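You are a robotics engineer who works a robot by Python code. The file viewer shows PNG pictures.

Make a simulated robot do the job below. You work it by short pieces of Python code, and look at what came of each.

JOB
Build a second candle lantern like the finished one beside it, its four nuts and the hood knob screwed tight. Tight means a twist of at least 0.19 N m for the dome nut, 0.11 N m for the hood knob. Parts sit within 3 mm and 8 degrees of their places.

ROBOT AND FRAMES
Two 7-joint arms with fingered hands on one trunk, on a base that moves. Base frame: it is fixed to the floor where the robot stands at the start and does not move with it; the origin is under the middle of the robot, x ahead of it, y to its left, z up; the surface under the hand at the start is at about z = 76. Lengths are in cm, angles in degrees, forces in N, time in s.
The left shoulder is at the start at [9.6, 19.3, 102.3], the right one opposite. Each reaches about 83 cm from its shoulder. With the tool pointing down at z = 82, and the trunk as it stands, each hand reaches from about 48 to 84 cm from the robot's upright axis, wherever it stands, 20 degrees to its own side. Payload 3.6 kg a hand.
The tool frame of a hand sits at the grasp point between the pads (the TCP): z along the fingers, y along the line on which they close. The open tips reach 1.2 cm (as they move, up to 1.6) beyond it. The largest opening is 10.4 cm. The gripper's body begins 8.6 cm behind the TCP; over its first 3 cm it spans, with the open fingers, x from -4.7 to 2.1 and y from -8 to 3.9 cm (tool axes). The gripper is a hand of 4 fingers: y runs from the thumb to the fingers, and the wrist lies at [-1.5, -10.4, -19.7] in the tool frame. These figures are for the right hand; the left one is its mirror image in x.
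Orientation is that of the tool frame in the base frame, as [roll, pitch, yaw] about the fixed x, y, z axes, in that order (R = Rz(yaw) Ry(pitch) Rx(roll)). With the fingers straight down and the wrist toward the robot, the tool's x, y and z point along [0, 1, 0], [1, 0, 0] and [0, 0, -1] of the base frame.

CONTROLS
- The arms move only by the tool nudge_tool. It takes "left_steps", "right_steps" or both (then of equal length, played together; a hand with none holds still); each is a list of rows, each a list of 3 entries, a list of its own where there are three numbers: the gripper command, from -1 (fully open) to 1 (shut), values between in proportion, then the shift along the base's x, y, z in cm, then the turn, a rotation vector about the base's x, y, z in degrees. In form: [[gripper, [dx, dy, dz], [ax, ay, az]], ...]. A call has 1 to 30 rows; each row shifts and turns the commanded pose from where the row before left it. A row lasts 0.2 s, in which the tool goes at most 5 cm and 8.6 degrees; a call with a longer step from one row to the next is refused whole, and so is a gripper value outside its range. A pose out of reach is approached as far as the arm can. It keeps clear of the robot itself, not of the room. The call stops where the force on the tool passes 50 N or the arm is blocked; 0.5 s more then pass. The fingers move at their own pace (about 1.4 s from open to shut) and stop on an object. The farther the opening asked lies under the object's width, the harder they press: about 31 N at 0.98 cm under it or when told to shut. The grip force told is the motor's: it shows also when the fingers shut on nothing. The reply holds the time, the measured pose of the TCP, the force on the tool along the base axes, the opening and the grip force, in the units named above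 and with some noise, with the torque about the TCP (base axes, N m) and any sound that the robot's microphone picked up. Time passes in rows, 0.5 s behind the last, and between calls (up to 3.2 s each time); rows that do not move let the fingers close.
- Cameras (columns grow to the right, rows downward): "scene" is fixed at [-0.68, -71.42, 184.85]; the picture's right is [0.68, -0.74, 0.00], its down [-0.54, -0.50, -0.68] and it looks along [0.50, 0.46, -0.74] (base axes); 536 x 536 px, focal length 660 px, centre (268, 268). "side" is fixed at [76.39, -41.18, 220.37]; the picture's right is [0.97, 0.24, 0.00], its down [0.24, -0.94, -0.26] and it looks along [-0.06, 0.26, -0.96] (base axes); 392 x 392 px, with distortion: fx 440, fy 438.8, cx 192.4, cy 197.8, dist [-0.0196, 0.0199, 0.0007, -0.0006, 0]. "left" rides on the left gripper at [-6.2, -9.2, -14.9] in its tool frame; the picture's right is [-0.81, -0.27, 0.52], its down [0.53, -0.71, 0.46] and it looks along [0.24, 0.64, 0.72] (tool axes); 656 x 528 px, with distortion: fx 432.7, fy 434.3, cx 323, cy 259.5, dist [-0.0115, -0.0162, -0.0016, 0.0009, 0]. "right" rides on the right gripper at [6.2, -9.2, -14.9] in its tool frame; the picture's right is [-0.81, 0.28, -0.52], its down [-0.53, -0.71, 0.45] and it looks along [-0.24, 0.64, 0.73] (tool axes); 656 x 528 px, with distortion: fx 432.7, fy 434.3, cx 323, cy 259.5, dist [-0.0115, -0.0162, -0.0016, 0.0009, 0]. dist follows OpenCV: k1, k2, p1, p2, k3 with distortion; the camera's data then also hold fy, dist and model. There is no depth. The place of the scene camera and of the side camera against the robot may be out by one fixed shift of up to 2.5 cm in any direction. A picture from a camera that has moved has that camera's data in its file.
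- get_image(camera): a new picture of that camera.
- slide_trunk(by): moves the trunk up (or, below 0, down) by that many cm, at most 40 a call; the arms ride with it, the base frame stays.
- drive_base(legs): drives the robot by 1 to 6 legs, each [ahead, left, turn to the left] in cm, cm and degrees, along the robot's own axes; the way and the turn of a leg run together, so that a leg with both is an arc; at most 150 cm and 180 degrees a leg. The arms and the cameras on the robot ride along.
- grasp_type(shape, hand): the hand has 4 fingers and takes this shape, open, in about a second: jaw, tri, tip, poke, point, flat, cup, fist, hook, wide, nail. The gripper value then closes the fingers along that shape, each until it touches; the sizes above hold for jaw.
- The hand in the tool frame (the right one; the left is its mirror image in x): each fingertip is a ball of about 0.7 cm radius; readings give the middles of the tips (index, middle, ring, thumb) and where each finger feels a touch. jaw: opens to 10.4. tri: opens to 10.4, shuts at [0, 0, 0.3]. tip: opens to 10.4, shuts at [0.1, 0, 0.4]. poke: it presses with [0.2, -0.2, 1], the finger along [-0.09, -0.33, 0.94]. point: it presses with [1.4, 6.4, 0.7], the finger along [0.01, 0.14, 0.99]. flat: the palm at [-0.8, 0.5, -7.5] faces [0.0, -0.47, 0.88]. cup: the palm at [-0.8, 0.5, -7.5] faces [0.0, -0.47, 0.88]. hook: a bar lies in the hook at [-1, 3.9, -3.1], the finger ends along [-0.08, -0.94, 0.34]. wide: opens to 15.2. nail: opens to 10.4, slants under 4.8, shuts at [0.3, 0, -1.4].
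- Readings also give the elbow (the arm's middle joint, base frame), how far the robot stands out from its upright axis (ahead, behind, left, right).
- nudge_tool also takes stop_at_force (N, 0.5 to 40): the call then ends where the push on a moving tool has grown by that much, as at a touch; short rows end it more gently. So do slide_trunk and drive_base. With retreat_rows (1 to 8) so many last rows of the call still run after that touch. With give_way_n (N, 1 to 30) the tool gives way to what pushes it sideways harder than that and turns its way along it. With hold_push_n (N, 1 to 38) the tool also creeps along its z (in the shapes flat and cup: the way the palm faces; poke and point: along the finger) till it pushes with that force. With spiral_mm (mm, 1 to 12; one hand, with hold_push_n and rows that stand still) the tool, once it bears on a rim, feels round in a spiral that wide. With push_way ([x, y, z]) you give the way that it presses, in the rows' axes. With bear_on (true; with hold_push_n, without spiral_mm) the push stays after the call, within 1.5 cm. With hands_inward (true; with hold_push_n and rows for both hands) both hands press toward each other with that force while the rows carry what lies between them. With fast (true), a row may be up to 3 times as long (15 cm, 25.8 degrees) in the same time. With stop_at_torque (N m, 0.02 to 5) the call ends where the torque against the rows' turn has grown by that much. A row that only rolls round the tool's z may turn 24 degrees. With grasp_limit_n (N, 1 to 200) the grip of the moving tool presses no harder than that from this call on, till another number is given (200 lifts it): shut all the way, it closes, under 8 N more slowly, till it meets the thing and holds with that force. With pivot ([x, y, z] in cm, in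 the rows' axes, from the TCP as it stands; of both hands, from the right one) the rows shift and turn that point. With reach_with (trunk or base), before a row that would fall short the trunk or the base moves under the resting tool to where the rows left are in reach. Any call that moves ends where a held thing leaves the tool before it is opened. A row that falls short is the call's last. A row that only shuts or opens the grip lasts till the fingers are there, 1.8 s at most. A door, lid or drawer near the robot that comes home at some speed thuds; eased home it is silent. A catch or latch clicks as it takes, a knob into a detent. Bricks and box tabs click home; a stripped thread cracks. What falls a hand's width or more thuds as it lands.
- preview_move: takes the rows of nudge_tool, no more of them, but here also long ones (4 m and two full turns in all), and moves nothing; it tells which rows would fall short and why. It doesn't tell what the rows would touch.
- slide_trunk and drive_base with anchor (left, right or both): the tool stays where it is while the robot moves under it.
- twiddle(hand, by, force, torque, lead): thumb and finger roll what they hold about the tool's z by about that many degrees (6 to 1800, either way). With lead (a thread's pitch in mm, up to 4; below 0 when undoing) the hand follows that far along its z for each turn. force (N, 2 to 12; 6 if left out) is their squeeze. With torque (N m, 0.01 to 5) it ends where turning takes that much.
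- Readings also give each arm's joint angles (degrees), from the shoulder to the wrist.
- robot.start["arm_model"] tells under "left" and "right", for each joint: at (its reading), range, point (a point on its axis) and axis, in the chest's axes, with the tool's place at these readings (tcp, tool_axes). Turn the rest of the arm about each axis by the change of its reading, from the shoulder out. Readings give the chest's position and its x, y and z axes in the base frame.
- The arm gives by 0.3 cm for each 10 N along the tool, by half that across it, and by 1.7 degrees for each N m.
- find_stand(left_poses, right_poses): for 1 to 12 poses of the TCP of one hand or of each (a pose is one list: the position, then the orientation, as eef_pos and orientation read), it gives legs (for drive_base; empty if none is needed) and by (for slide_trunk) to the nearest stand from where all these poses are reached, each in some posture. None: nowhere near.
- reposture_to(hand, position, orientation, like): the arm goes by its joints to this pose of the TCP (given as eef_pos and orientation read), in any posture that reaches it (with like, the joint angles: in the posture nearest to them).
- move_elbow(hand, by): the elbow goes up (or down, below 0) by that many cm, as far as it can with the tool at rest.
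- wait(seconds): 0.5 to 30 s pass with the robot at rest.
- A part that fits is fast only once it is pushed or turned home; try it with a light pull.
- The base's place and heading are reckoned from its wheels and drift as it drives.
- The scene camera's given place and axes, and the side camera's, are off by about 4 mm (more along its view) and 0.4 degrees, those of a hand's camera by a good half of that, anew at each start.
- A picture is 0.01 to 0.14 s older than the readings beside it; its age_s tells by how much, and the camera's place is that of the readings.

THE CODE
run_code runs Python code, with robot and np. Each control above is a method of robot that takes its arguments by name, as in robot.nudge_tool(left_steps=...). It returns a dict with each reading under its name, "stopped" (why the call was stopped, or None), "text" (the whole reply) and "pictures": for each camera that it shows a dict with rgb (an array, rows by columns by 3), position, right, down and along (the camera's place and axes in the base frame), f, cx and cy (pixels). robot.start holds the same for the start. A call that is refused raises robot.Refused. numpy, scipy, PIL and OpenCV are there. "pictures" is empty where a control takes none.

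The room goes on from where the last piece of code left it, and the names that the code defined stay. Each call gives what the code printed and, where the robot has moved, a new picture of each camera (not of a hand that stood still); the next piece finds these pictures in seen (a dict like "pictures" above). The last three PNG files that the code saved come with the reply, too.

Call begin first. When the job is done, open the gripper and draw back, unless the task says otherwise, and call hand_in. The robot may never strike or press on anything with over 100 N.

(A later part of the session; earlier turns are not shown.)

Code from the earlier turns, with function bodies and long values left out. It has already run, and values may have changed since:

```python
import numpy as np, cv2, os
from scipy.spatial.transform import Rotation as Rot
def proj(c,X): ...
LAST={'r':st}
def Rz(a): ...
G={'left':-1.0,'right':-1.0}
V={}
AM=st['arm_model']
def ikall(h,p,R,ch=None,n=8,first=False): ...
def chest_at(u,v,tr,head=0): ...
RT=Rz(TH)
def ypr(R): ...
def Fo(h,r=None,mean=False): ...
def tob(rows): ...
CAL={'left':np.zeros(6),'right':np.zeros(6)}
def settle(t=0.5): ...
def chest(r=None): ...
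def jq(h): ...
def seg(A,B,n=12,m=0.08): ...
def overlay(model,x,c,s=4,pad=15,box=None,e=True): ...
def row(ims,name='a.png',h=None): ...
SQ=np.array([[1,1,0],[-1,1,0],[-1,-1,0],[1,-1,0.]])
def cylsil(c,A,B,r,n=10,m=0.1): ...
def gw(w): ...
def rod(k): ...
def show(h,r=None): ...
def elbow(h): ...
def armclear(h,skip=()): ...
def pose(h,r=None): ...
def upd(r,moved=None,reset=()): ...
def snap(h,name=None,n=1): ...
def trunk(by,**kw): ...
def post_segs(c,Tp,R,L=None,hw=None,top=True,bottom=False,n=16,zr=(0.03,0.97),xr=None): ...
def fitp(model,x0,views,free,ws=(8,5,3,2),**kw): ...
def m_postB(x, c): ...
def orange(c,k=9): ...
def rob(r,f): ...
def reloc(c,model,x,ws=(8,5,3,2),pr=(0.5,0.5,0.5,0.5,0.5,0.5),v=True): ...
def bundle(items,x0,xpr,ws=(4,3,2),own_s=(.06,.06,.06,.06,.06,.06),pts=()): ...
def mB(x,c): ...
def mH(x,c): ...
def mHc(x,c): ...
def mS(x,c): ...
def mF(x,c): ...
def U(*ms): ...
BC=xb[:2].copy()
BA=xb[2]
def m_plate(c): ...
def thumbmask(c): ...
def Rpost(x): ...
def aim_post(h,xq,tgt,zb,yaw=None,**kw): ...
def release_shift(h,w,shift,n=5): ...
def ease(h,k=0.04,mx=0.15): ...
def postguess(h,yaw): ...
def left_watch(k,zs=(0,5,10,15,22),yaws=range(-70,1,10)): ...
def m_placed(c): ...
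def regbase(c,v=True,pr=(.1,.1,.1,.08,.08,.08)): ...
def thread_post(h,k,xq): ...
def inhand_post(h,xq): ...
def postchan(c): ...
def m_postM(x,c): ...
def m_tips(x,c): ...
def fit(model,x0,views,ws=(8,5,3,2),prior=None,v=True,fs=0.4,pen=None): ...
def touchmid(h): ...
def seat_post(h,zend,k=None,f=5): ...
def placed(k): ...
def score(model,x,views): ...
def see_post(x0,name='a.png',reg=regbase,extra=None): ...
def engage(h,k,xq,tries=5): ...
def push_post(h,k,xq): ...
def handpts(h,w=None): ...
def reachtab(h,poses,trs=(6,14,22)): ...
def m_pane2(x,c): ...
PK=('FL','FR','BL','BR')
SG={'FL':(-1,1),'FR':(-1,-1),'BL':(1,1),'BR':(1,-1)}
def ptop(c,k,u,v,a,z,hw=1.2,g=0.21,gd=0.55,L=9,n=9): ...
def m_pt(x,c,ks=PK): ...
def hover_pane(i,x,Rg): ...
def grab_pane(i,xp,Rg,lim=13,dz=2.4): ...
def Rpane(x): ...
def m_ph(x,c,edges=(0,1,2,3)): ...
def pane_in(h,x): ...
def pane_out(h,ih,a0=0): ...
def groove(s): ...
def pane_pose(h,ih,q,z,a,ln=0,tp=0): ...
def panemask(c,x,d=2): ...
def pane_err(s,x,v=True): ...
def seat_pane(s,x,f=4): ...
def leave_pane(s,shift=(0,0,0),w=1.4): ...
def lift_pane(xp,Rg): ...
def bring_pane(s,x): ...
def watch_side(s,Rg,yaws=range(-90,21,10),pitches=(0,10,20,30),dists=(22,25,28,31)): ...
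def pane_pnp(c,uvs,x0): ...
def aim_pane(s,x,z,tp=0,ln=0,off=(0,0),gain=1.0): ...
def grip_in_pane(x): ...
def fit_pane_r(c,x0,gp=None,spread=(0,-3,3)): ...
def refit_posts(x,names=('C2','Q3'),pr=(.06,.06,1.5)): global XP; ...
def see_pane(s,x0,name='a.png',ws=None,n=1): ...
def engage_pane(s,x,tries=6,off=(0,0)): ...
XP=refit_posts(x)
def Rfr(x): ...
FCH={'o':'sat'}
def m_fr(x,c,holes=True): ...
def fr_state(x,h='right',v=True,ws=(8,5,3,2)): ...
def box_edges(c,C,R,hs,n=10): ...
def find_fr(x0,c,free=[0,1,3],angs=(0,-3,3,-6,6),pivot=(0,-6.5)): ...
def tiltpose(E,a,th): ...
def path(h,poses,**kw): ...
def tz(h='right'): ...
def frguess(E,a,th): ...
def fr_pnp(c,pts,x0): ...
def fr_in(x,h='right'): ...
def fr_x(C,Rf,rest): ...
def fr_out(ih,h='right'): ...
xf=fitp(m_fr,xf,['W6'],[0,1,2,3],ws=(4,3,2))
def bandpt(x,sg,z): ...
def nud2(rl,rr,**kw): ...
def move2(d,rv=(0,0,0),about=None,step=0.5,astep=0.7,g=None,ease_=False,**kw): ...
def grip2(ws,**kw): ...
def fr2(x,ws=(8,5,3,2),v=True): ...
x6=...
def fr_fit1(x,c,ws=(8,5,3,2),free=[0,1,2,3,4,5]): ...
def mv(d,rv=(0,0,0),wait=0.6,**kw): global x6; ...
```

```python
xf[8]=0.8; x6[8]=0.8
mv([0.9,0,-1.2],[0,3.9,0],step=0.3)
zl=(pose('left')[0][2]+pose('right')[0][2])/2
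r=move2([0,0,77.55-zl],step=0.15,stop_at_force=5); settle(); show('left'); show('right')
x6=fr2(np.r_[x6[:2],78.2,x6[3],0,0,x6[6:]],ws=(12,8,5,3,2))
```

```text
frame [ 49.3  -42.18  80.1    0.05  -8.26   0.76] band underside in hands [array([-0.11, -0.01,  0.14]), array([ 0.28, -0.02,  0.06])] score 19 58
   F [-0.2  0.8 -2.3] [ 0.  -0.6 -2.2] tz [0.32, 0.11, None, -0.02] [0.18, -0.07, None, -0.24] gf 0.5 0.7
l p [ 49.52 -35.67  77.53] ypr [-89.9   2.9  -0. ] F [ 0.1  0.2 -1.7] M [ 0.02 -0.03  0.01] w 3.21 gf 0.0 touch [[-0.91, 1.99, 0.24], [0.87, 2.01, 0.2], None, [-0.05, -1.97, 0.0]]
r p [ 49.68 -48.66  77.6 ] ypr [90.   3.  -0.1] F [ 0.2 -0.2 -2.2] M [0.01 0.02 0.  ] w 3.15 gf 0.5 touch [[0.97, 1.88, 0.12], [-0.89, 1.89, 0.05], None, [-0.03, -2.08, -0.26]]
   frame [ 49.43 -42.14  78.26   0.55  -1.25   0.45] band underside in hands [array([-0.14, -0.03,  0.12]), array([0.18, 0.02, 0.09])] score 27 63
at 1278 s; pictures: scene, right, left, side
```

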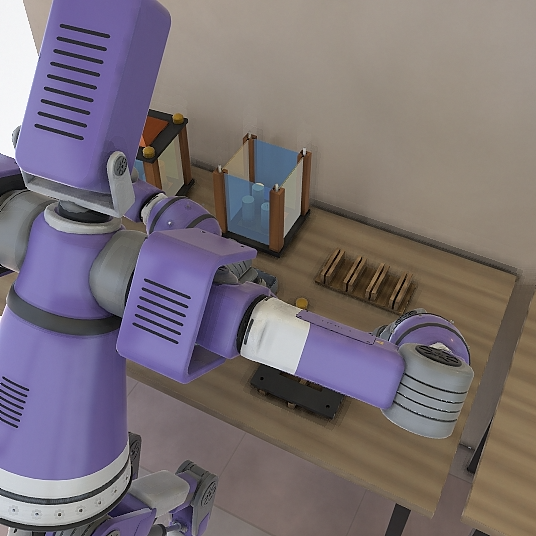

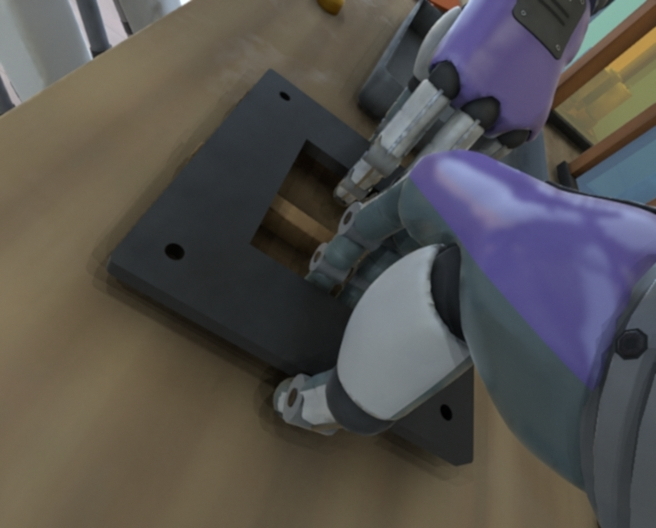

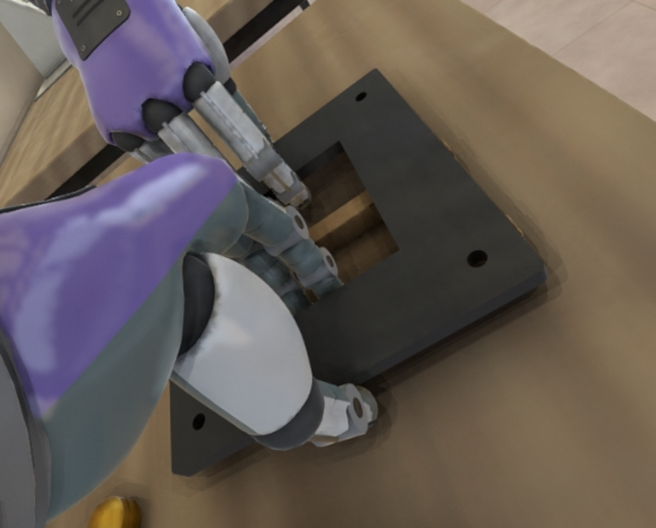

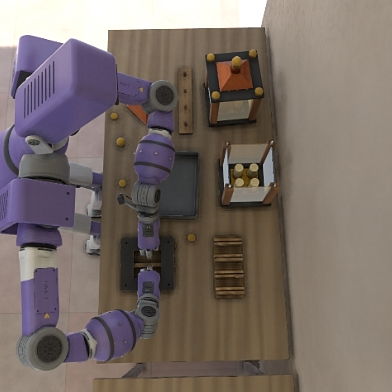

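```python
mv([0,0,1.6],step=0.4,wait=0.5)
grip2([2.9,2.6,2.3,2.0,1.7,1.4,1.1,0.8,0.5,0.2,0,0],grasp_limit_n=14); settle(1.5); show('left'); show('right')
def fr_find2(x0,dzs=(0,1,2,2.6),tilts=(0,-6,6,-12,12)):
    a=thumbmask(snap('right','W6',1)); b=thumbmask(snap('left','L6',1)); best=None
    for dz in dzs:
        for t in tilts:
            x=np.array(x0,float); x[2]+=dz; x[4]=t; x=fitp(m_fr,x,[a,b],[0,1,2,3,4,5],ws=(14,8,4,2),v=False); sc=score(m_fr,x,[a,b])
            if best is None or sc>best[0]: best=(sc,x)
            if sc>75: return x
    print(best[0]); return best[1]
x6=fr_find2(x6,dzs=(2,2.6,1,0)); x6=fr2(x6); print(LAST['r']['left_fingertips'],LAST['r']['right_fingertips'])
row([overlay(m_fr,x6,'L6',2,box=[160,20,600,500]),overlay(m_fr,x6,'W6',2,box=[60,20,530,500])],'a.png',h=700)
```

```text
frame [ 49.4  -42.15  79.89   0.39  -4.76   0.87] band underside in hands [array([-0.11, -0.01,  0.15]), array([0.22, 0.01, 0.09])] score 28 58
   F [ 0.2 -1.1 -2.5] [ 0.1  0.9 -2.2] tz [0.23, 0.07, None, 0.03] [0.25, 0.08, None, -0.09] gf 0.6 1.0
l p [ 49.56 -35.66  79.12] ypr [-89.9   3.1   0. ] F [-0.2  3.9 -2.1] M [-0.11 -0.07  0.09] w 2.44 gf 13.9 touch [[-1.02, 2.23, -1.27], None, [2.95, 1.69, -2.92], [0.03, -1.72, -1.67]]
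r p [ 49.71 -48.7   79.28] ypr [90.1  3.  -0.2] F [ 0.1 -4.1 -2.1] M [ 0.18  0.   -0.09] w 2.29 gf 13.6 touch [[0.94, 2.14, -1.1], None, None, [0.02, -1.8, -1.48]]
68
   frame [ 48.93 -42.18  81.44   0.59 -11.64  -0.19] band underside in hands [array([-0.54,  0.09, -1.55]), array([ 0.54,  0.1 , -1.38])] score 20 44
[[-0.82, 1.75, 0.23], [0.9, 1.24, 0.1], [2.46, -0.34, -6.48], [-0.01, -1.36, 0.19]] [[0.76, 1.73, 0.27], [-0.9, 1.11, 0.06], [-2.48, -0.4, -6.59], [0.07, -1.48, 0.16]]
at 1285 s; pictures: scene, right, left, side, a.png
```

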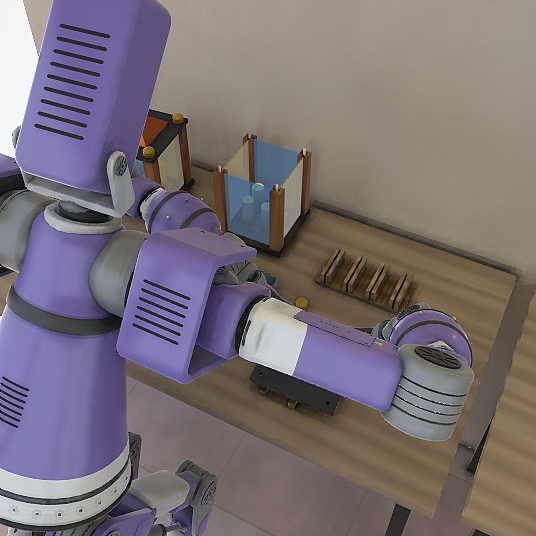

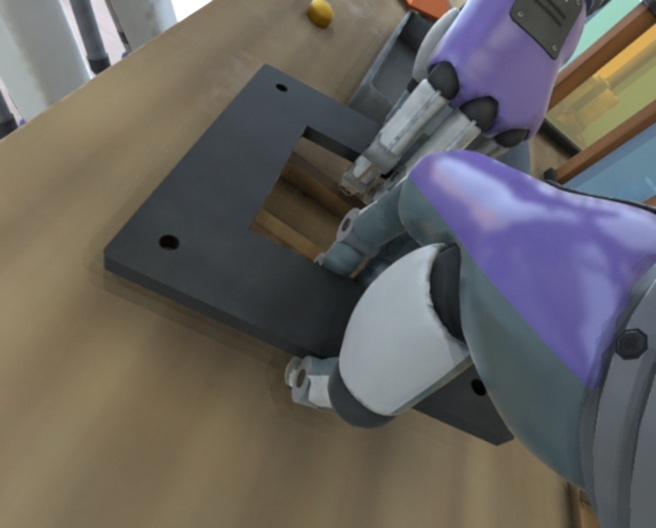

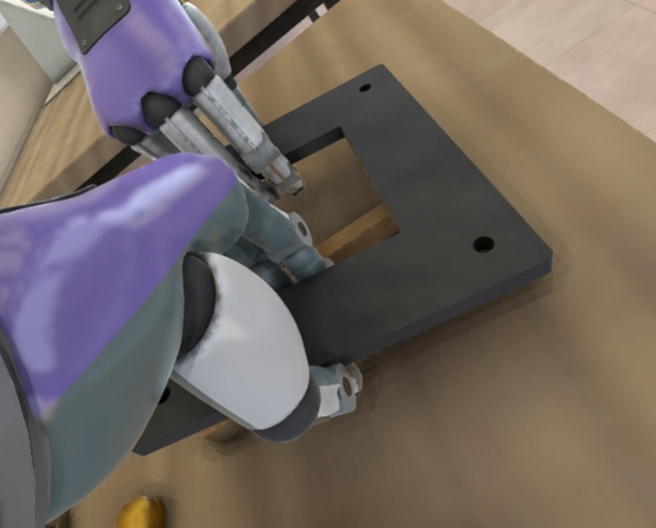

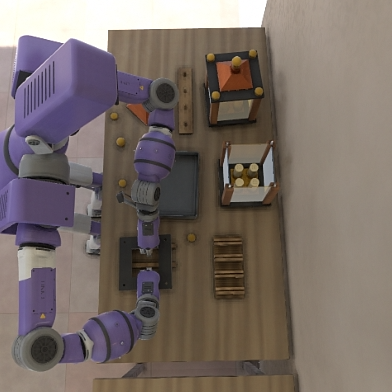

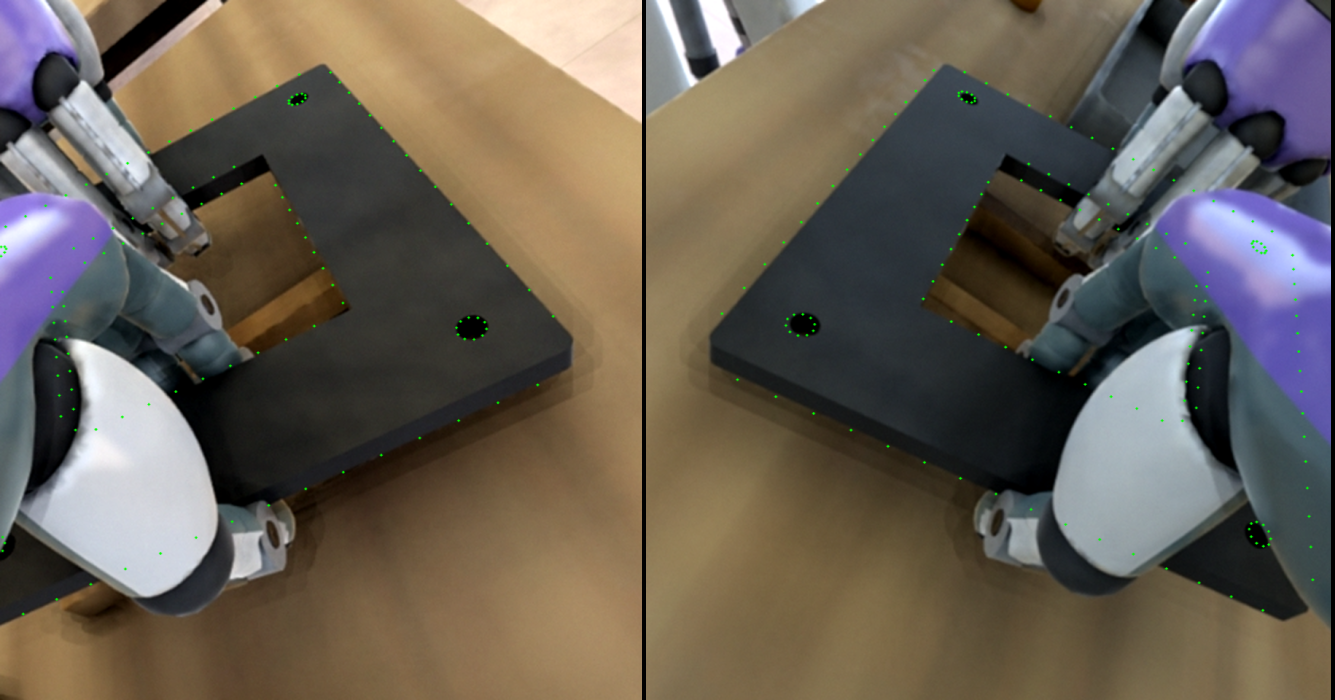

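```python
def relax2(k=0.02,mx=0.12):
    fl,fr_=Fo('left',None,True),Fo('right',None,True); d=np.clip((fl-fr_)/2*k,-mx,mx); d[2]=0
    if np.linalg.norm(d)>0.03: nud2([[G['left'],d.tolist(),[0,0,0]],[G['left'],[0,0,0],[0,0,0]]],[[G['right'],(-d).tolist(),[0,0,0]],[G['right'],[0,0,0],[0,0,0]]])
def fr2(x,ws=(10,6,3,2),v=True):
    a=thumbmask(snap('right','W6',1)); b=thumbmask(snap('left','L6',1))
    xs=[fitp(m_fr,x,[c],[0,1,2,3,4,5],ws=ws,v=False) for c in(b,a)]; sc=[score(m_fr,y,[c]) for y,c in zip(xs,(b,a))]
    x=(xs[0]+xs[1])/2 if min(sc)>35 else xs[int(np.argmax(sc))]
    if v:
        rel_=[]
        for h,sg in(('left',1),('right',-1)):
            p,R=pose(h); rel_.append((R.T@(x[:3]+Rfr(x)@[0,sg*6.5,-0.8]-p)).round(2))
        print('   L',xs[0][:6].round(2),'R',xs[1][:6].round(2),'in hands',*rel_,'score',sc)
    return x
relax2(); settle(); x6=fr2(x6)
mv([0,0,0.5],[0,6,0]); mv([0,0,0.3],[0,np.clip(-x6[4],-6,6),0]); mv([3,0,0],step=1); mv([-3,0,0],step=1); mv([0,3,0],step=1); mv([0,-3,0],step=1)
```

```text
L [ 48.92 -42.28  81.21   0.67 -11.02   0.25] R [ 49.04 -42.03  81.23   0.51 -11.16  -0.08] in hands [-0.5   0.13 -1.31] [ 0.52  0.19 -1.18] score [54, 65]
   L [ 48.82 -42.54  81.43   0.86  -5.56   0.65] R [ 49.03 -42.01  81.71   0.33  -5.59  -0.99] in hands [-0.55  0.22 -1.14] [ 0.53  0.08 -0.99] score [50, 66]
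   F [ 0.3  3.8 -2.6] [-0.1 -3.5 -2.2] tz [-1.13, None, None, -1.64] [-1.12, None, None, -1.48] gf 13.9 13.5
   L [ 48.82 -42.49  81.81   0.71  -0.37   1.14] R [ 49.   -41.91  81.86  -0.06  -0.11  -0.91] in hands [-0.51  0.14 -1.07] [ 0.53  0.14 -0.98] score [50, 65]
   F [ 0.1  4.3 -2. ] [ 0.1 -4.1 -2.8] tz [-1.17, None, None, -1.67] [-1.22, None, None, -1.53] gf 14.5 14.5
   L [ 51.89 -42.35  81.9    1.08   0.69   1.07] R [ 52.04 -42.04  82.01   0.59   0.77  -0.09] in hands [-0.54  0.18 -1.16] [ 0.46  0.12 -1.17] score [49, 63]
   F [ 0.2  3.8 -2. ] [-0.5 -4.1 -1.9] tz [-1.32, None, None, -1.66] [-1.14, None, None, -1.51] gf 14.1 14.1
   L [ 48.93 -42.38  81.85   0.95   0.83   0.26] R [ 49.08 -42.02  82.04   0.42   0.85  -0.81] in hands [-0.52  0.19 -1.22] [ 0.43  0.13 -1.08] score [49, 62]
   F [ 0.1  3.7 -2.5] [ 0.2 -3.6 -1.4] tz [-1.21, None, None, -1.7] [-1.16, None, None, -1.52] gf 13.7 14.0
   L [ 48.94 -39.38  81.94   0.8    0.92   0.42] R [ 49.08 -39.    82.08   0.26   0.83  -0.46] in hands [-0.49  0.17 -1.21] [ 0.47  0.12 -1.17] score [49, 59]
   F [ 0.1  4.1 -2.6] [ 0.3 -4.1 -1.5] tz [-1.2, None, None, -1.71] [-1.12, None, None, -1.53] gf 14.2 13.9
   L [ 48.96 -42.33  82.     1.09   1.7    0.43] R [ 49.02 -42.1   82.1    0.73   1.45   0.09] in hands [-0.55  0.2  -1.19] [ 0.46  0.12 -1.23] score [47, 61]
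   F [ 0.5  3.9 -2. ] [-0.3 -4.2 -1.9] tz [-1.31, None, None, -1.65] [-1.18, None, None, -1.62] gf 14.2 13.9
at 1301 s; pictures: scene, right, left, side
```

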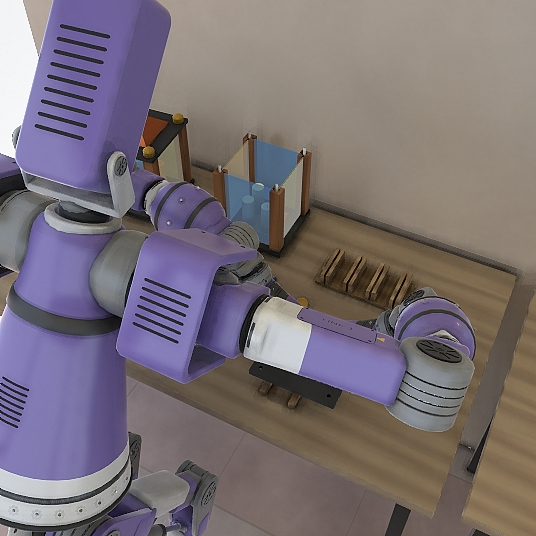

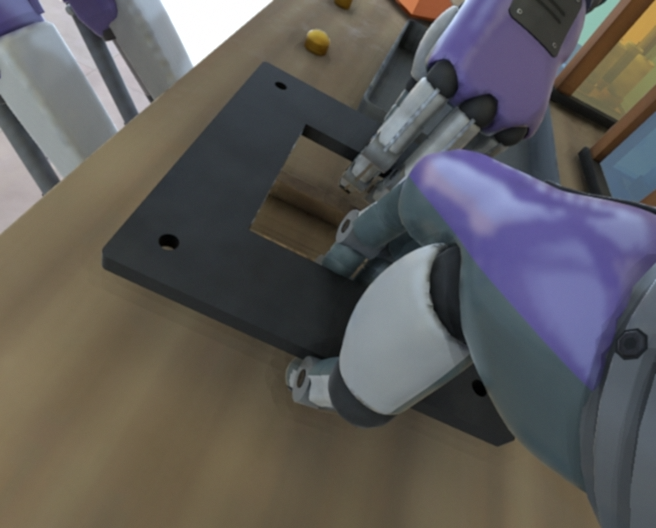

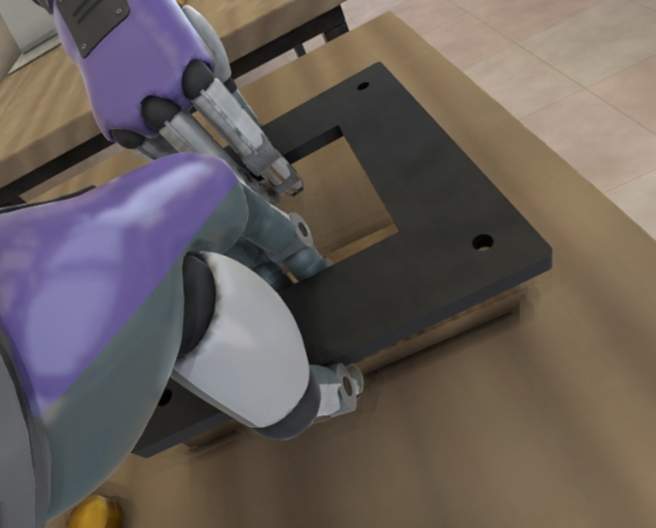

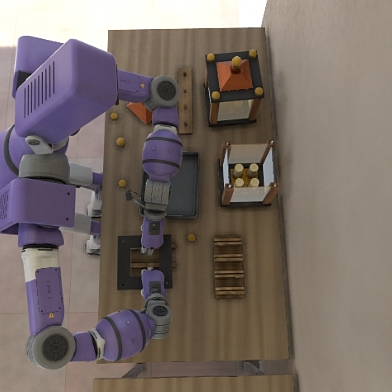

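```python
off={h:pose(h)[0]-x6[:3] for h in('left','right')}; RH={h:pose(h)[1] for h in off}
for h in off: print(h,off[h],ypr(RH[h]),jq(h))
for tr in(0,4,8,11,14,18):
    ch=chest_at(20.56,-14.63,tr); ch=(RT.T@ch[0],RT.T@ch[1]); o=[]
    for h in off:
        for z in(95.3,100):
            p=np.r_[BC,z]+off[h]; w=p+RH[h]@np.array([-1.5 if h=='right' else 1.5,-10.4,-19.7]); sh=ch[0]+ch[1]@np.array(AM[h]['point'][1])
            s_=ikall(h,p,RH[h],ch,8,True); o.append((round(np.linalg.norm(w-sh),1),len(s_)))
    print(tr,ch[0].round(1),o)
print(move2([0,0,18],step=3,dry=True)[:300])
print([l for l in LAST['r']['text'].split('\n') if 'stands' in l or 'travel' in l or 'heading' in l])
```

```text
left [ 0.17  6.63 -2.11] [-88.98   3.12 -11.43] [ 94.    5.4 -99.3 100.2  68.2 -42.2  10.5]
right [ 0.29 -6.56 -2.07] [89.32  2.86 11.48] [ 79.9  88.6 -84.7 104.2 127.2 -63.3 -91.2]
0 [ 28.2 -14.6 103.4] [(np.float64(58.6), 1), (np.float64(59.6), 1), (np.float64(58.8), 1), (np.float64(59.7), 1)]
4 [ 27.5 -14.6 107.3] [(np.float64(58.8), 1), (np.float64(59.4), 1), (np.float64(59.0), 1), (np.float64(59.6), 1)]
8 [ 26.7 -14.6 111.1] [(np.float64(59.3), 1), (np.float64(59.6), 1), (np.float64(59.4), 1), (np.float64(59.7), 1)]
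11 [ 26.2 -14.6 114. ] [(np.float64(59.8), 1), (np.float64(59.8), 1), (np.float64(59.9), 1), (np.float64(60.0), 1)]
14 [ 25.6 -14.6 116.9] [(np.float64(60.4), 0), (np.float64(60.3), 1), (np.float64(60.6), 0), (np.float64(60.5), 0)]
18 [ 24.7 -14.6 120.9] [(np.float64(61.7), 0), (np.float64(61.3), 0), (np.float64(61.9), 0), (np.float64(61.4), 0)]
every row is in reach
left fingertips at the last pose, as now bent (base frame): [[56.5, -23.0, 97.8], [58.0, -22.1, 97.7], [60.3, -19.5, 103.7], [56.4, -19.9, 97.6]]
right fingertips at the last pose, as now bent (base frame): [[59.3, -32.6, 98.0], [61.0, -32.5, 97.8], [64.3, -33.5, 103.9], [60.8,
['trunk travel left (down, up): [-39.6, 14.0]', 'robot x, y, heading: [23.72, -8.6, 15.6]', 'stands out: [42.7, 26.0, 26.0, 58.4]']
at 1301 s; pictures: scene, side
```

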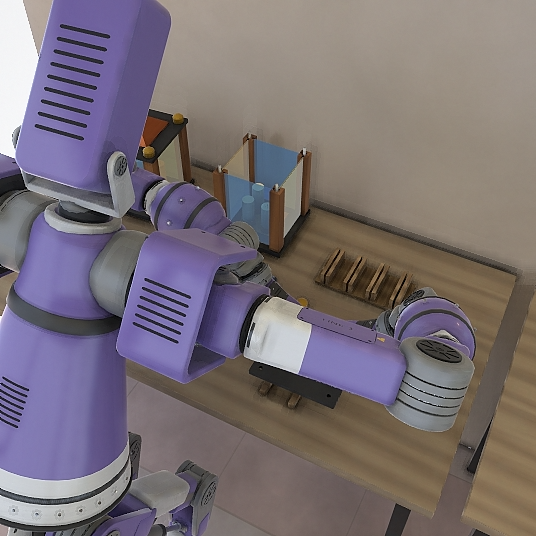

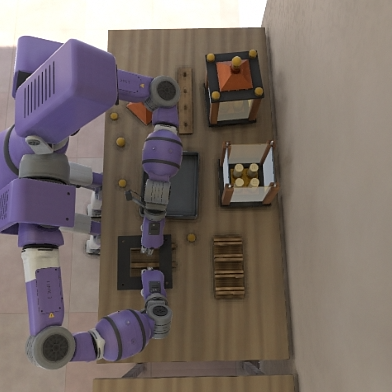

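```python
mv([0,0,1.0],step=0.5); ih=fr_in(x6)
trunk(-7,anchor='both'); settle(); show('left'); show('right'); print(jq('left'),jq('right'),elbow('left'),elbow('right'))
x6=fr2(fr_out(ih))
```

```text
L [ 48.94 -42.4   83.03   0.95   1.12   0.81] R [ 49.04 -41.98  83.02   0.33   1.39  -0.39] in hands [-0.51  0.17 -1.18] [ 0.46  0.13 -1.18] score [47, 62]
   F [ 0.6  2.5 -1.9] [-0.2 -1.9 -2.2] tz [-1.32, None, None, -1.68] [-1.22, None, None, -1.67] gf 14.2 14.1
trunk None [29.9, -7.17, 110.76]
l p [ 49.16 -35.59  80.99] ypr [-89.2   3.  -11.6] F [ 0.7  2.9 -1.8] M [-0.09  0.02  0.15] w 2.22 gf 14.0 touch [[-0.97, 2.18, -1.28], None, [2.96, 1.79, -2.85], [0.05, -1.77, -1.74]]
r p [ 49.27 -48.89  81.16] ypr [89.3  2.6 11.4] F [-0.5 -2.7 -2.5] M [ 0.   -0.02 -0.09] w 2.04 gf 14.1 touch [[1.0, 2.13, -1.14], [-0.77, 2.21, -1.49], None, [-0.03, -1.9, -1.57]]
[103.9   5.4 -92.6 108.5  71.  -50.5  17.3] [ 86.1  97.2 -76.1 112.9 129.1 -70.6 -84.7] [58.07  4.59 99.39] [ 28.57 -65.47 110.87]
   L [ 48.96 -42.35  83.1    0.83   1.99   0.75] R [ 49.06 -42.11  83.18   0.43   2.01   0.18] in hands [-0.5   0.21 -1.21] [ 0.45  0.21 -1.16] score [47, 62]
at 1305 s; pictures: scene, right, left, side
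```

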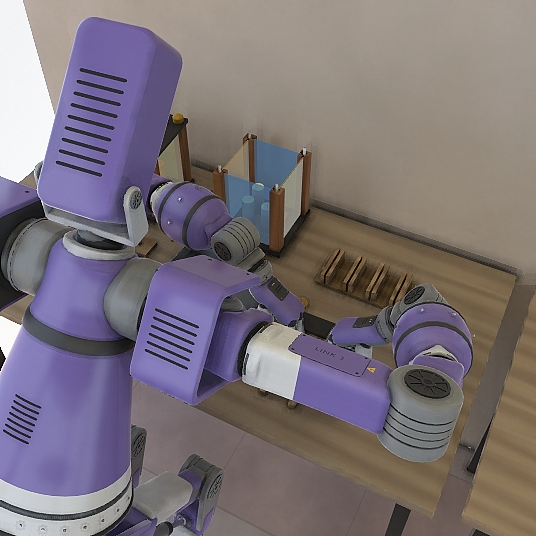

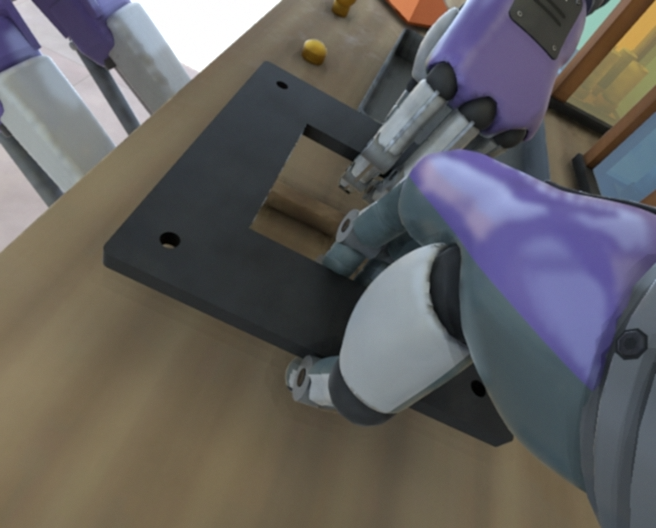

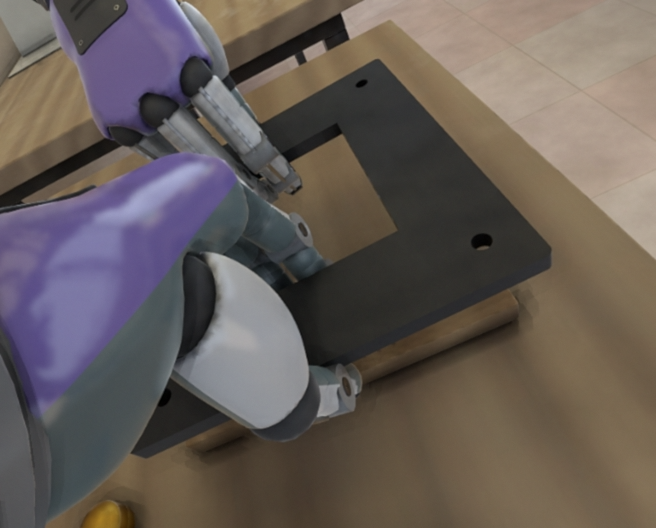

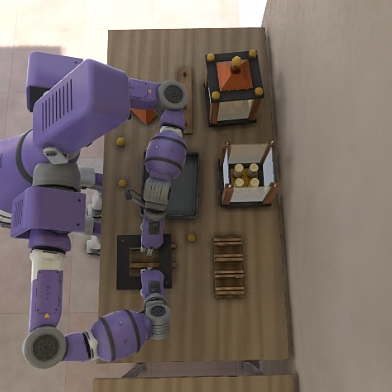

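```python
def carry(to,tilt=None,seg_=7,step=1.2):
    while True:
        d=np.array(to,float)-x6[:3]; L=np.linalg.norm(d)
        if L<0.5: return True
        d=d*min(1,seg_/L) if L>seg_*1.25 else d; rv=[0,0,0] if tilt is None else [0,float(np.clip(tilt-x6[4],-3,3)),float(np.clip(BA-x6[3],-1,1))]
        t=move2(d,rv,about=x6[:3],step=3,astep=3,dry=True)
        if not t.startswith('every row'): print(t[:500]); return False
        r=mv(d,rv,step=step); ac=armclear('left'),armclear('right'); print('   arms',ac,elbow('left').round(0))
        tl,tr_=tz('left'),tz('right')
        if r['stopped'] or min(a[0] for a in ac)<2.5 or tl[3] is None or tr_[3] is None or tl[3]>-1 or tr_[3]>-1 or abs(x6[4]-(tilt or 0))>7: print('HALT'); return False
        if abs(Fo('left',None,True)[1]-Fo('right',None,True)[1])>7: relax2()
ok=carry([50,-39,89],tilt=-3) and carry([57,-22,97],tilt=-4) and carry([62,-15.2,100.8],tilt=-4)
print(ok,jq('left'),jq('right'),chest()[0])
```

```text
L [ 49.87 -39.22  88.96   0.45  -1.35   1.29] R [ 49.99 -38.82  88.92  -0.5   -1.07  -0.46] in hands [-0.49  0.19 -1.1 ] [ 0.55  0.22 -1.12] score [51, 63]
   F [ 0.4  3.1 -1.9] [-0.2 -2.8 -2.3] tz [-1.26, None, None, -1.72] [-1.14, -1.48, None, -1.57] gf 13.8 14.2
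   arms ((6.3, 'fin'), (25.6, 'table')) [ 59.   8. 103.]
   L [ 52.41 -33.21  91.75   0.56  -3.54   0.5 ] R [ 52.49 -32.99  91.95   0.38  -3.11   0.47] in hands [-0.51  0.19 -1.29] [ 0.51  0.19 -1.26] score [46, 55]
   F [-0.1  2.4 -2.1] [ 0.3 -2.5 -1.9] tz [-1.41, None, None, -1.7] [-1.28, -1.55, None, -1.58] gf 14.2 13.4
   arms ((8.2, 'fin'), (27.0, 'table')) [ 58.  14. 105.]
   L [ 54.82 -27.18  94.62   0.38  -3.85   0.72] R [ 54.92 -27.04  94.64   0.14  -3.79   1.06] in hands [-0.55  0.15 -1.29] [ 0.52  0.25 -1.32] score [45, 46]
   F [-0.   2.3 -2. ] [ 0.  -2.7 -2.3] tz [-1.37, None, None, -1.65] [-1.25, -1.46, None, -1.68] gf 14.4 14.3
   arms ((10.4, 'fin'), (25.2, 'table')) [ 56.  20. 106.]
   L [ 56.96 -22.03  97.03  -0.05  -4.55   0.38] R [ 57.12 -21.93  97.07  -0.57  -4.5    0.46] in hands [-0.48  0.17 -1.37] [ 0.53  0.23 -1.28] score [46, 53]
   F [-0.1  3.7 -2.2] [ 0.  -3.7 -2. ] tz [-1.29, None, None, -1.66] [-1.26, -1.57, None, -1.71] gf 13.9 13.9
   arms ((12.1, 'fin'), (24.6, 'table')) [ 53.  23. 107.]
   L [ 60.69 -16.99  99.75   0.94  -4.34   1.05] R [ 60.8  -16.61  99.85  -0.13  -4.2   -0.25] in hands [-0.54  0.2  -1.28] [ 0.54  0.21 -1.17] score [40, 49]
   F [-0.1  1.2 -2.6] [ 0.3 -1.2 -2.1] tz [-1.3, None, None, -1.66] [-1.29, -1.39, None, -1.66] gf 14.7 14.0
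   arms ((12.8, 'fin'), (22.9, 'FR')) [ 51.  26. 108.]
   L [ 61.96 -15.42 100.75   1.12  -4.25   0.9 ] R [ 62.11 -15.07 100.86   0.28  -3.94   0.15] in hands [-0.53  0.25 -1.26] [ 0.48  0.18 -1.23] score [40, 52]
   F [-0.4  1.2 -2.2] [ 0.3 -0.6 -1.9] tz [-1.27, None, None, -1.71] [-1.35, -1.57, None, -1.69] gf 14.1 13.4
   arms ((12.4, 'finknob'), (21.9, 'FR')) [ 51.  26. 109.]
True [118.8  49.  -69.5 112.9 115.6 -72.6 -24. ] [113.6  49.1 -62.7 112.9 113.7 -76.8 -23.5] [ 27.07 -14.91 110.67]
at 1323 s; pictures: scene, right, left, side
```

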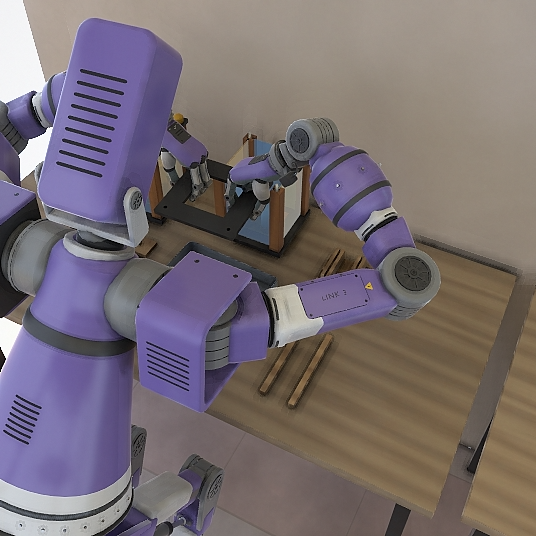

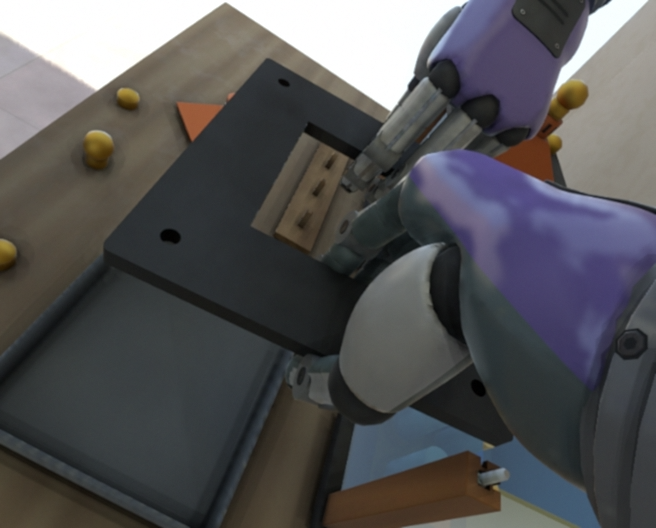

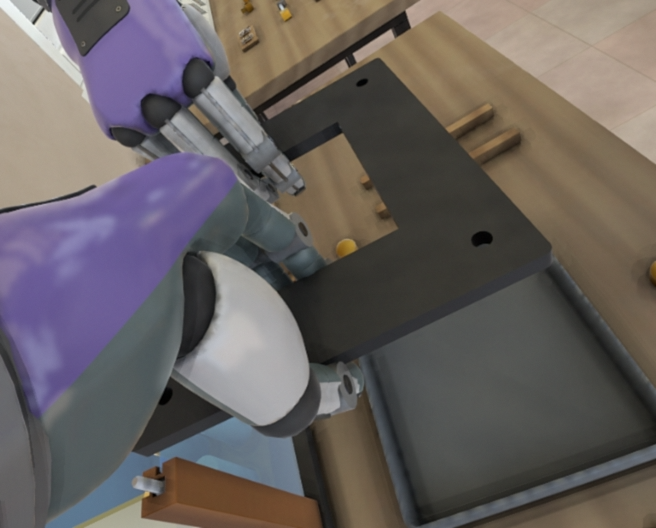

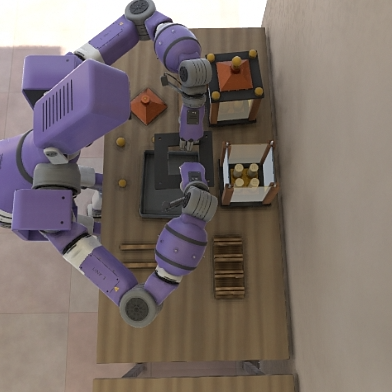

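```python
ok=carry([72,-15.2,100.8],tilt=-4,seg_=5)
if ok and armclear('left')[0]>4.5: ok=carry([82.3,-15.2,100.8],tilt=-4,seg_=3.5)
print(ok,jq('left'),jq('right'),chest()[0])
```

```text
L [ 67.06 -15.23 100.87   0.63  -2.55  -0.03] R [ 67.1  -15.15 100.99   0.12  -3.05   0.28] in hands [-0.53  0.19 -1.45] [ 0.47  0.22 -1.32] score [44, 54]
   F [ 0.5  1.7 -1.8] [-0.3 -1.8 -2.5] tz [-1.41, None, None, -1.8] [-1.22, None, None, -1.67] gf 13.8 13.6
   arms ((9.1, 'finknob'), (20.0, 'FR')) [ 53.  24. 109.]
   L [ 71.94 -15.3  100.77   0.38  -3.39   0.26] R [ 72.08 -14.92 100.71  -0.29  -3.6   -0.33] in hands [-0.49  0.06 -1.41] [ 0.53  0.3  -1.19] score [50, 60]
   F [ 0.5  0.4 -2.4] [ 0.1 -0.7 -2.2] tz [-1.37, None, None, -1.67] [-1.36, -1.52, None, -1.67] gf 14.5 14.1
   arms ((6.8, 'finknob'), (18.0, 'wall')) [ 55.  21. 109.]
   L [ 75.45 -15.36 100.81   0.64  -4.19   0.7 ] R [ 75.59 -15.17 100.89   0.04  -4.36   0.55] in hands [-0.49  0.2  -1.39] [ 0.51  0.2  -1.34] score [53, 56]
   F [ 0.2  2.6 -1.9] [-0.5 -2.8 -2.2] tz [-1.38, None, None, -1.74] [-1.32, -1.45, None, -1.72] gf 13.9 14.1
   arms ((5.5, 'finknob'), (14.7, 'wall')) [ 57.  19. 109.]
   L [ 78.85 -15.33 100.86   0.92  -4.     0.77] R [ 79.04 -15.15 100.88   0.39  -3.58   0.83] in hands [-0.45  0.22 -1.41] [ 0.54  0.23 -1.42] score [50, 51]
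   F [ 0.5  0.5 -2.1] [-0.3  0.1 -2.2] tz [-1.38, None, None, -1.67] [-1.33, -1.55, None, -1.7] gf 14.1 13.6
   arms ((5.0, 'finknob'), (11.4, 'wall')) [ 58.  16. 110.]
   L [ 82.18 -15.32 100.66  -0.3   -4.01   0.57] R [ 82.42 -15.06 100.79  -1.04  -3.85   0.51] in hands [-0.38  0.23 -1.4 ] [ 0.61  0.21 -1.32] score [49, 49]
   F [ 0.1 -0.  -2.2] [ 0.  -0.4 -2.5] tz [-1.41, None, None, -1.68] [-1.32, -1.45, None, -1.66] gf 13.7 13.6
   arms ((5.3, 'finknob'), (8.4, 'wall')) [ 59.  11. 111.]
True [123.3  17.8 -69.1  43.5 112.6 -90.1 -60.5] [121.4  19.9 -64.4  46.8 108.5 -91.1 -57.8] [ 26.92 -14.9  110.62]
at 1334 s; pictures: scene, right, left, side
```

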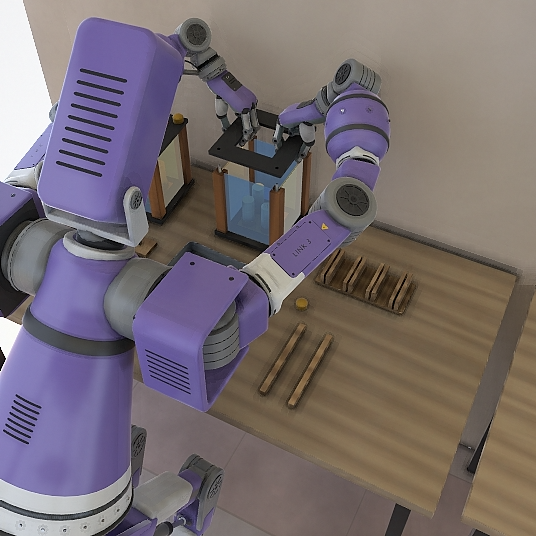

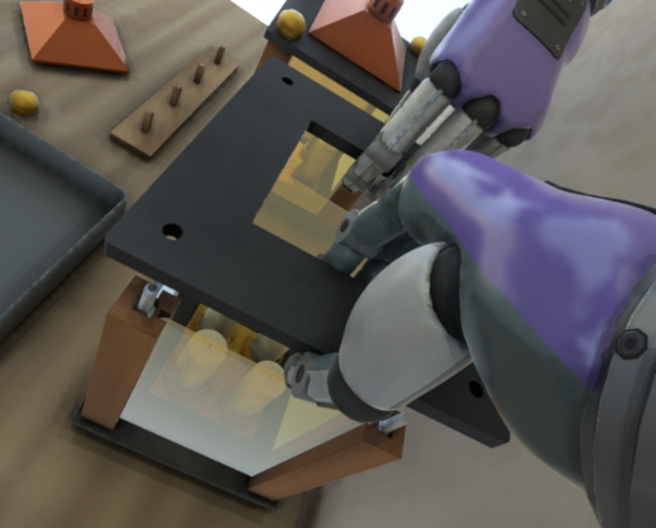

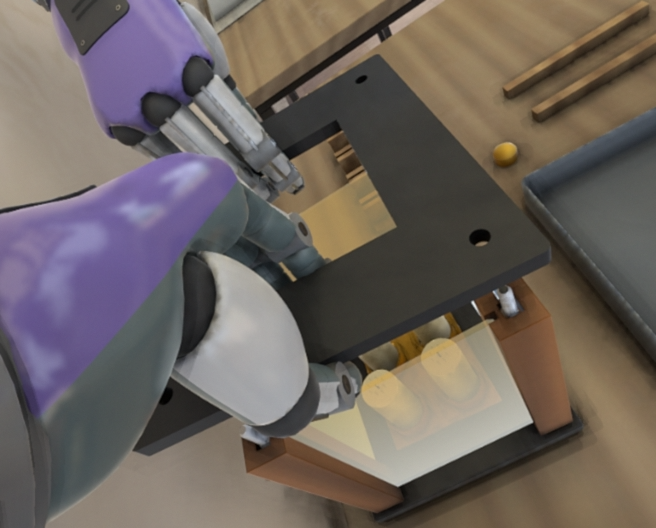

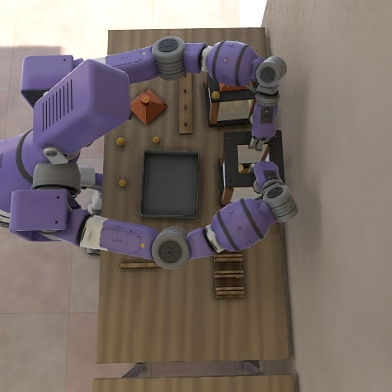

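```python
NEAR={'right':('FR','BR'),'left':('FL','BL')}
RODS={k:rod(k).copy() for k in PK}
def m_near(x,c,tips=True):
    out=[]
    for k in NEAR[c['h']]:
        i=PK.index(k); Tp=np.r_[XP[3*i:3*i+2],XP[12]]; R=Rz(XP[3*i+2]); cp=np.array(c['position'])
        out+=post_segs(c,Tp,R,top=False,n=16,zr=(0.03,0.95))
        Q=Tp+SQ@R.T*1.2
        for j in range(4):
            n_=(SQ[j]+SQ[(j+1)%4])/2
            if n_[:2]@np.array(SG[k])>0:
                out.append((seg(Q[j],Q[(j+1)%4],5,0.12),'edge','rgb'))
                if (cp-Tp)@n_>1.2: out.append((seg(Q[j]-[0,0,17],Q[(j+1)%4]-[0,0,17],5,0.12),'edge','rgb'))
        if tips:
            for s_ in cylsil(c,np.r_[RODS[k],94.9],np.r_[RODS[k],96.1],0.29,5,0.05): out.append((s_,'edge','rgb'))
    return out
def frmask(c,x,d=3):
    Q=x[:3]+np.vstack([np.linspace(SQ[i],SQ[(i+1)%4],8)*8.5+[0,0,z] for i in range(4) for z in(0,-0.8)])@Rfr(x).T
    m=np.zeros(c['rgb'].shape[:2],np.uint8); cv2.fillConvexPoly(m,cv2.convexHull(proj(c,Q).round().astype(np.int32)),1)
    return cv2.dilate(m,np.ones((2*d+1,2*d+1),np.uint8))>0
FCH['o']='rgb'
def hole(x,k,z=-0.8): return x[:3]+Rfr(x)@np.r_[np.array(SG[k])*6.8,z]
def see_fr(x,name='a.png',n=2):
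    xs={}; ims=[]
    for h,nm in(('left','L6'),('right','W6')):
        c=thumbmask(snap(h,nm,n)); hm=c['mask'].copy(); y=fitp(m_fr,x,[c],[0,1,2,3,4,5],ws=(8,4,2),v=False)
        c['mask']=hm|frmask(c,y); reloc(c,m_near,0,ws=(5,3,2,2),pr=(.15,.15,.15,.15,.15,.15),v=False); c['mask']=hm
        y=fitp(m_fr,y,[c],[0,1,2,3,4,5],ws=(6,3,2,2),v=False); xs[h]=y
        print(h[0],y[:6].round(2),'sc',score(m_fr,y,[c]),'reg',c['nreg'],(c['cal']-CAL[h]).round(2),'|',*[f'{k} {(hole(y,k)-np.r_[RODS[k],96.3]).round(2)}' for k in NEAR[h]])
        ims.append(overlay(lambda y_,cc:m_fr(y_,cc)+m_near(0,cc),y,c,2,box=[200,180,620,528] if h=='left' else [50,180,470,528]))
    if name: row(ims,name)
    return xs
xs=see_fr(x6)
```

```text
l [ 82.32 -15.37 100.66  -0.57  -3.54   0.64] sc 74 reg 56 [-0.16  0.08  0.14 -0.17 -0.08  0.  ] | FL [ 0.18 -0.07  3.07] BL [ 0.16 -0.26  3.91]
r [ 82.35 -15.24 100.75  -0.91  -3.64   0.42] sc 74 reg 61 [-0.1   0.1  -0.04  0.02  0.02  0.09] | FR [-0.02  0.1   3.26] BR [-0.05 -0.17  4.12]
at 1334 s; pictures: a.png
```

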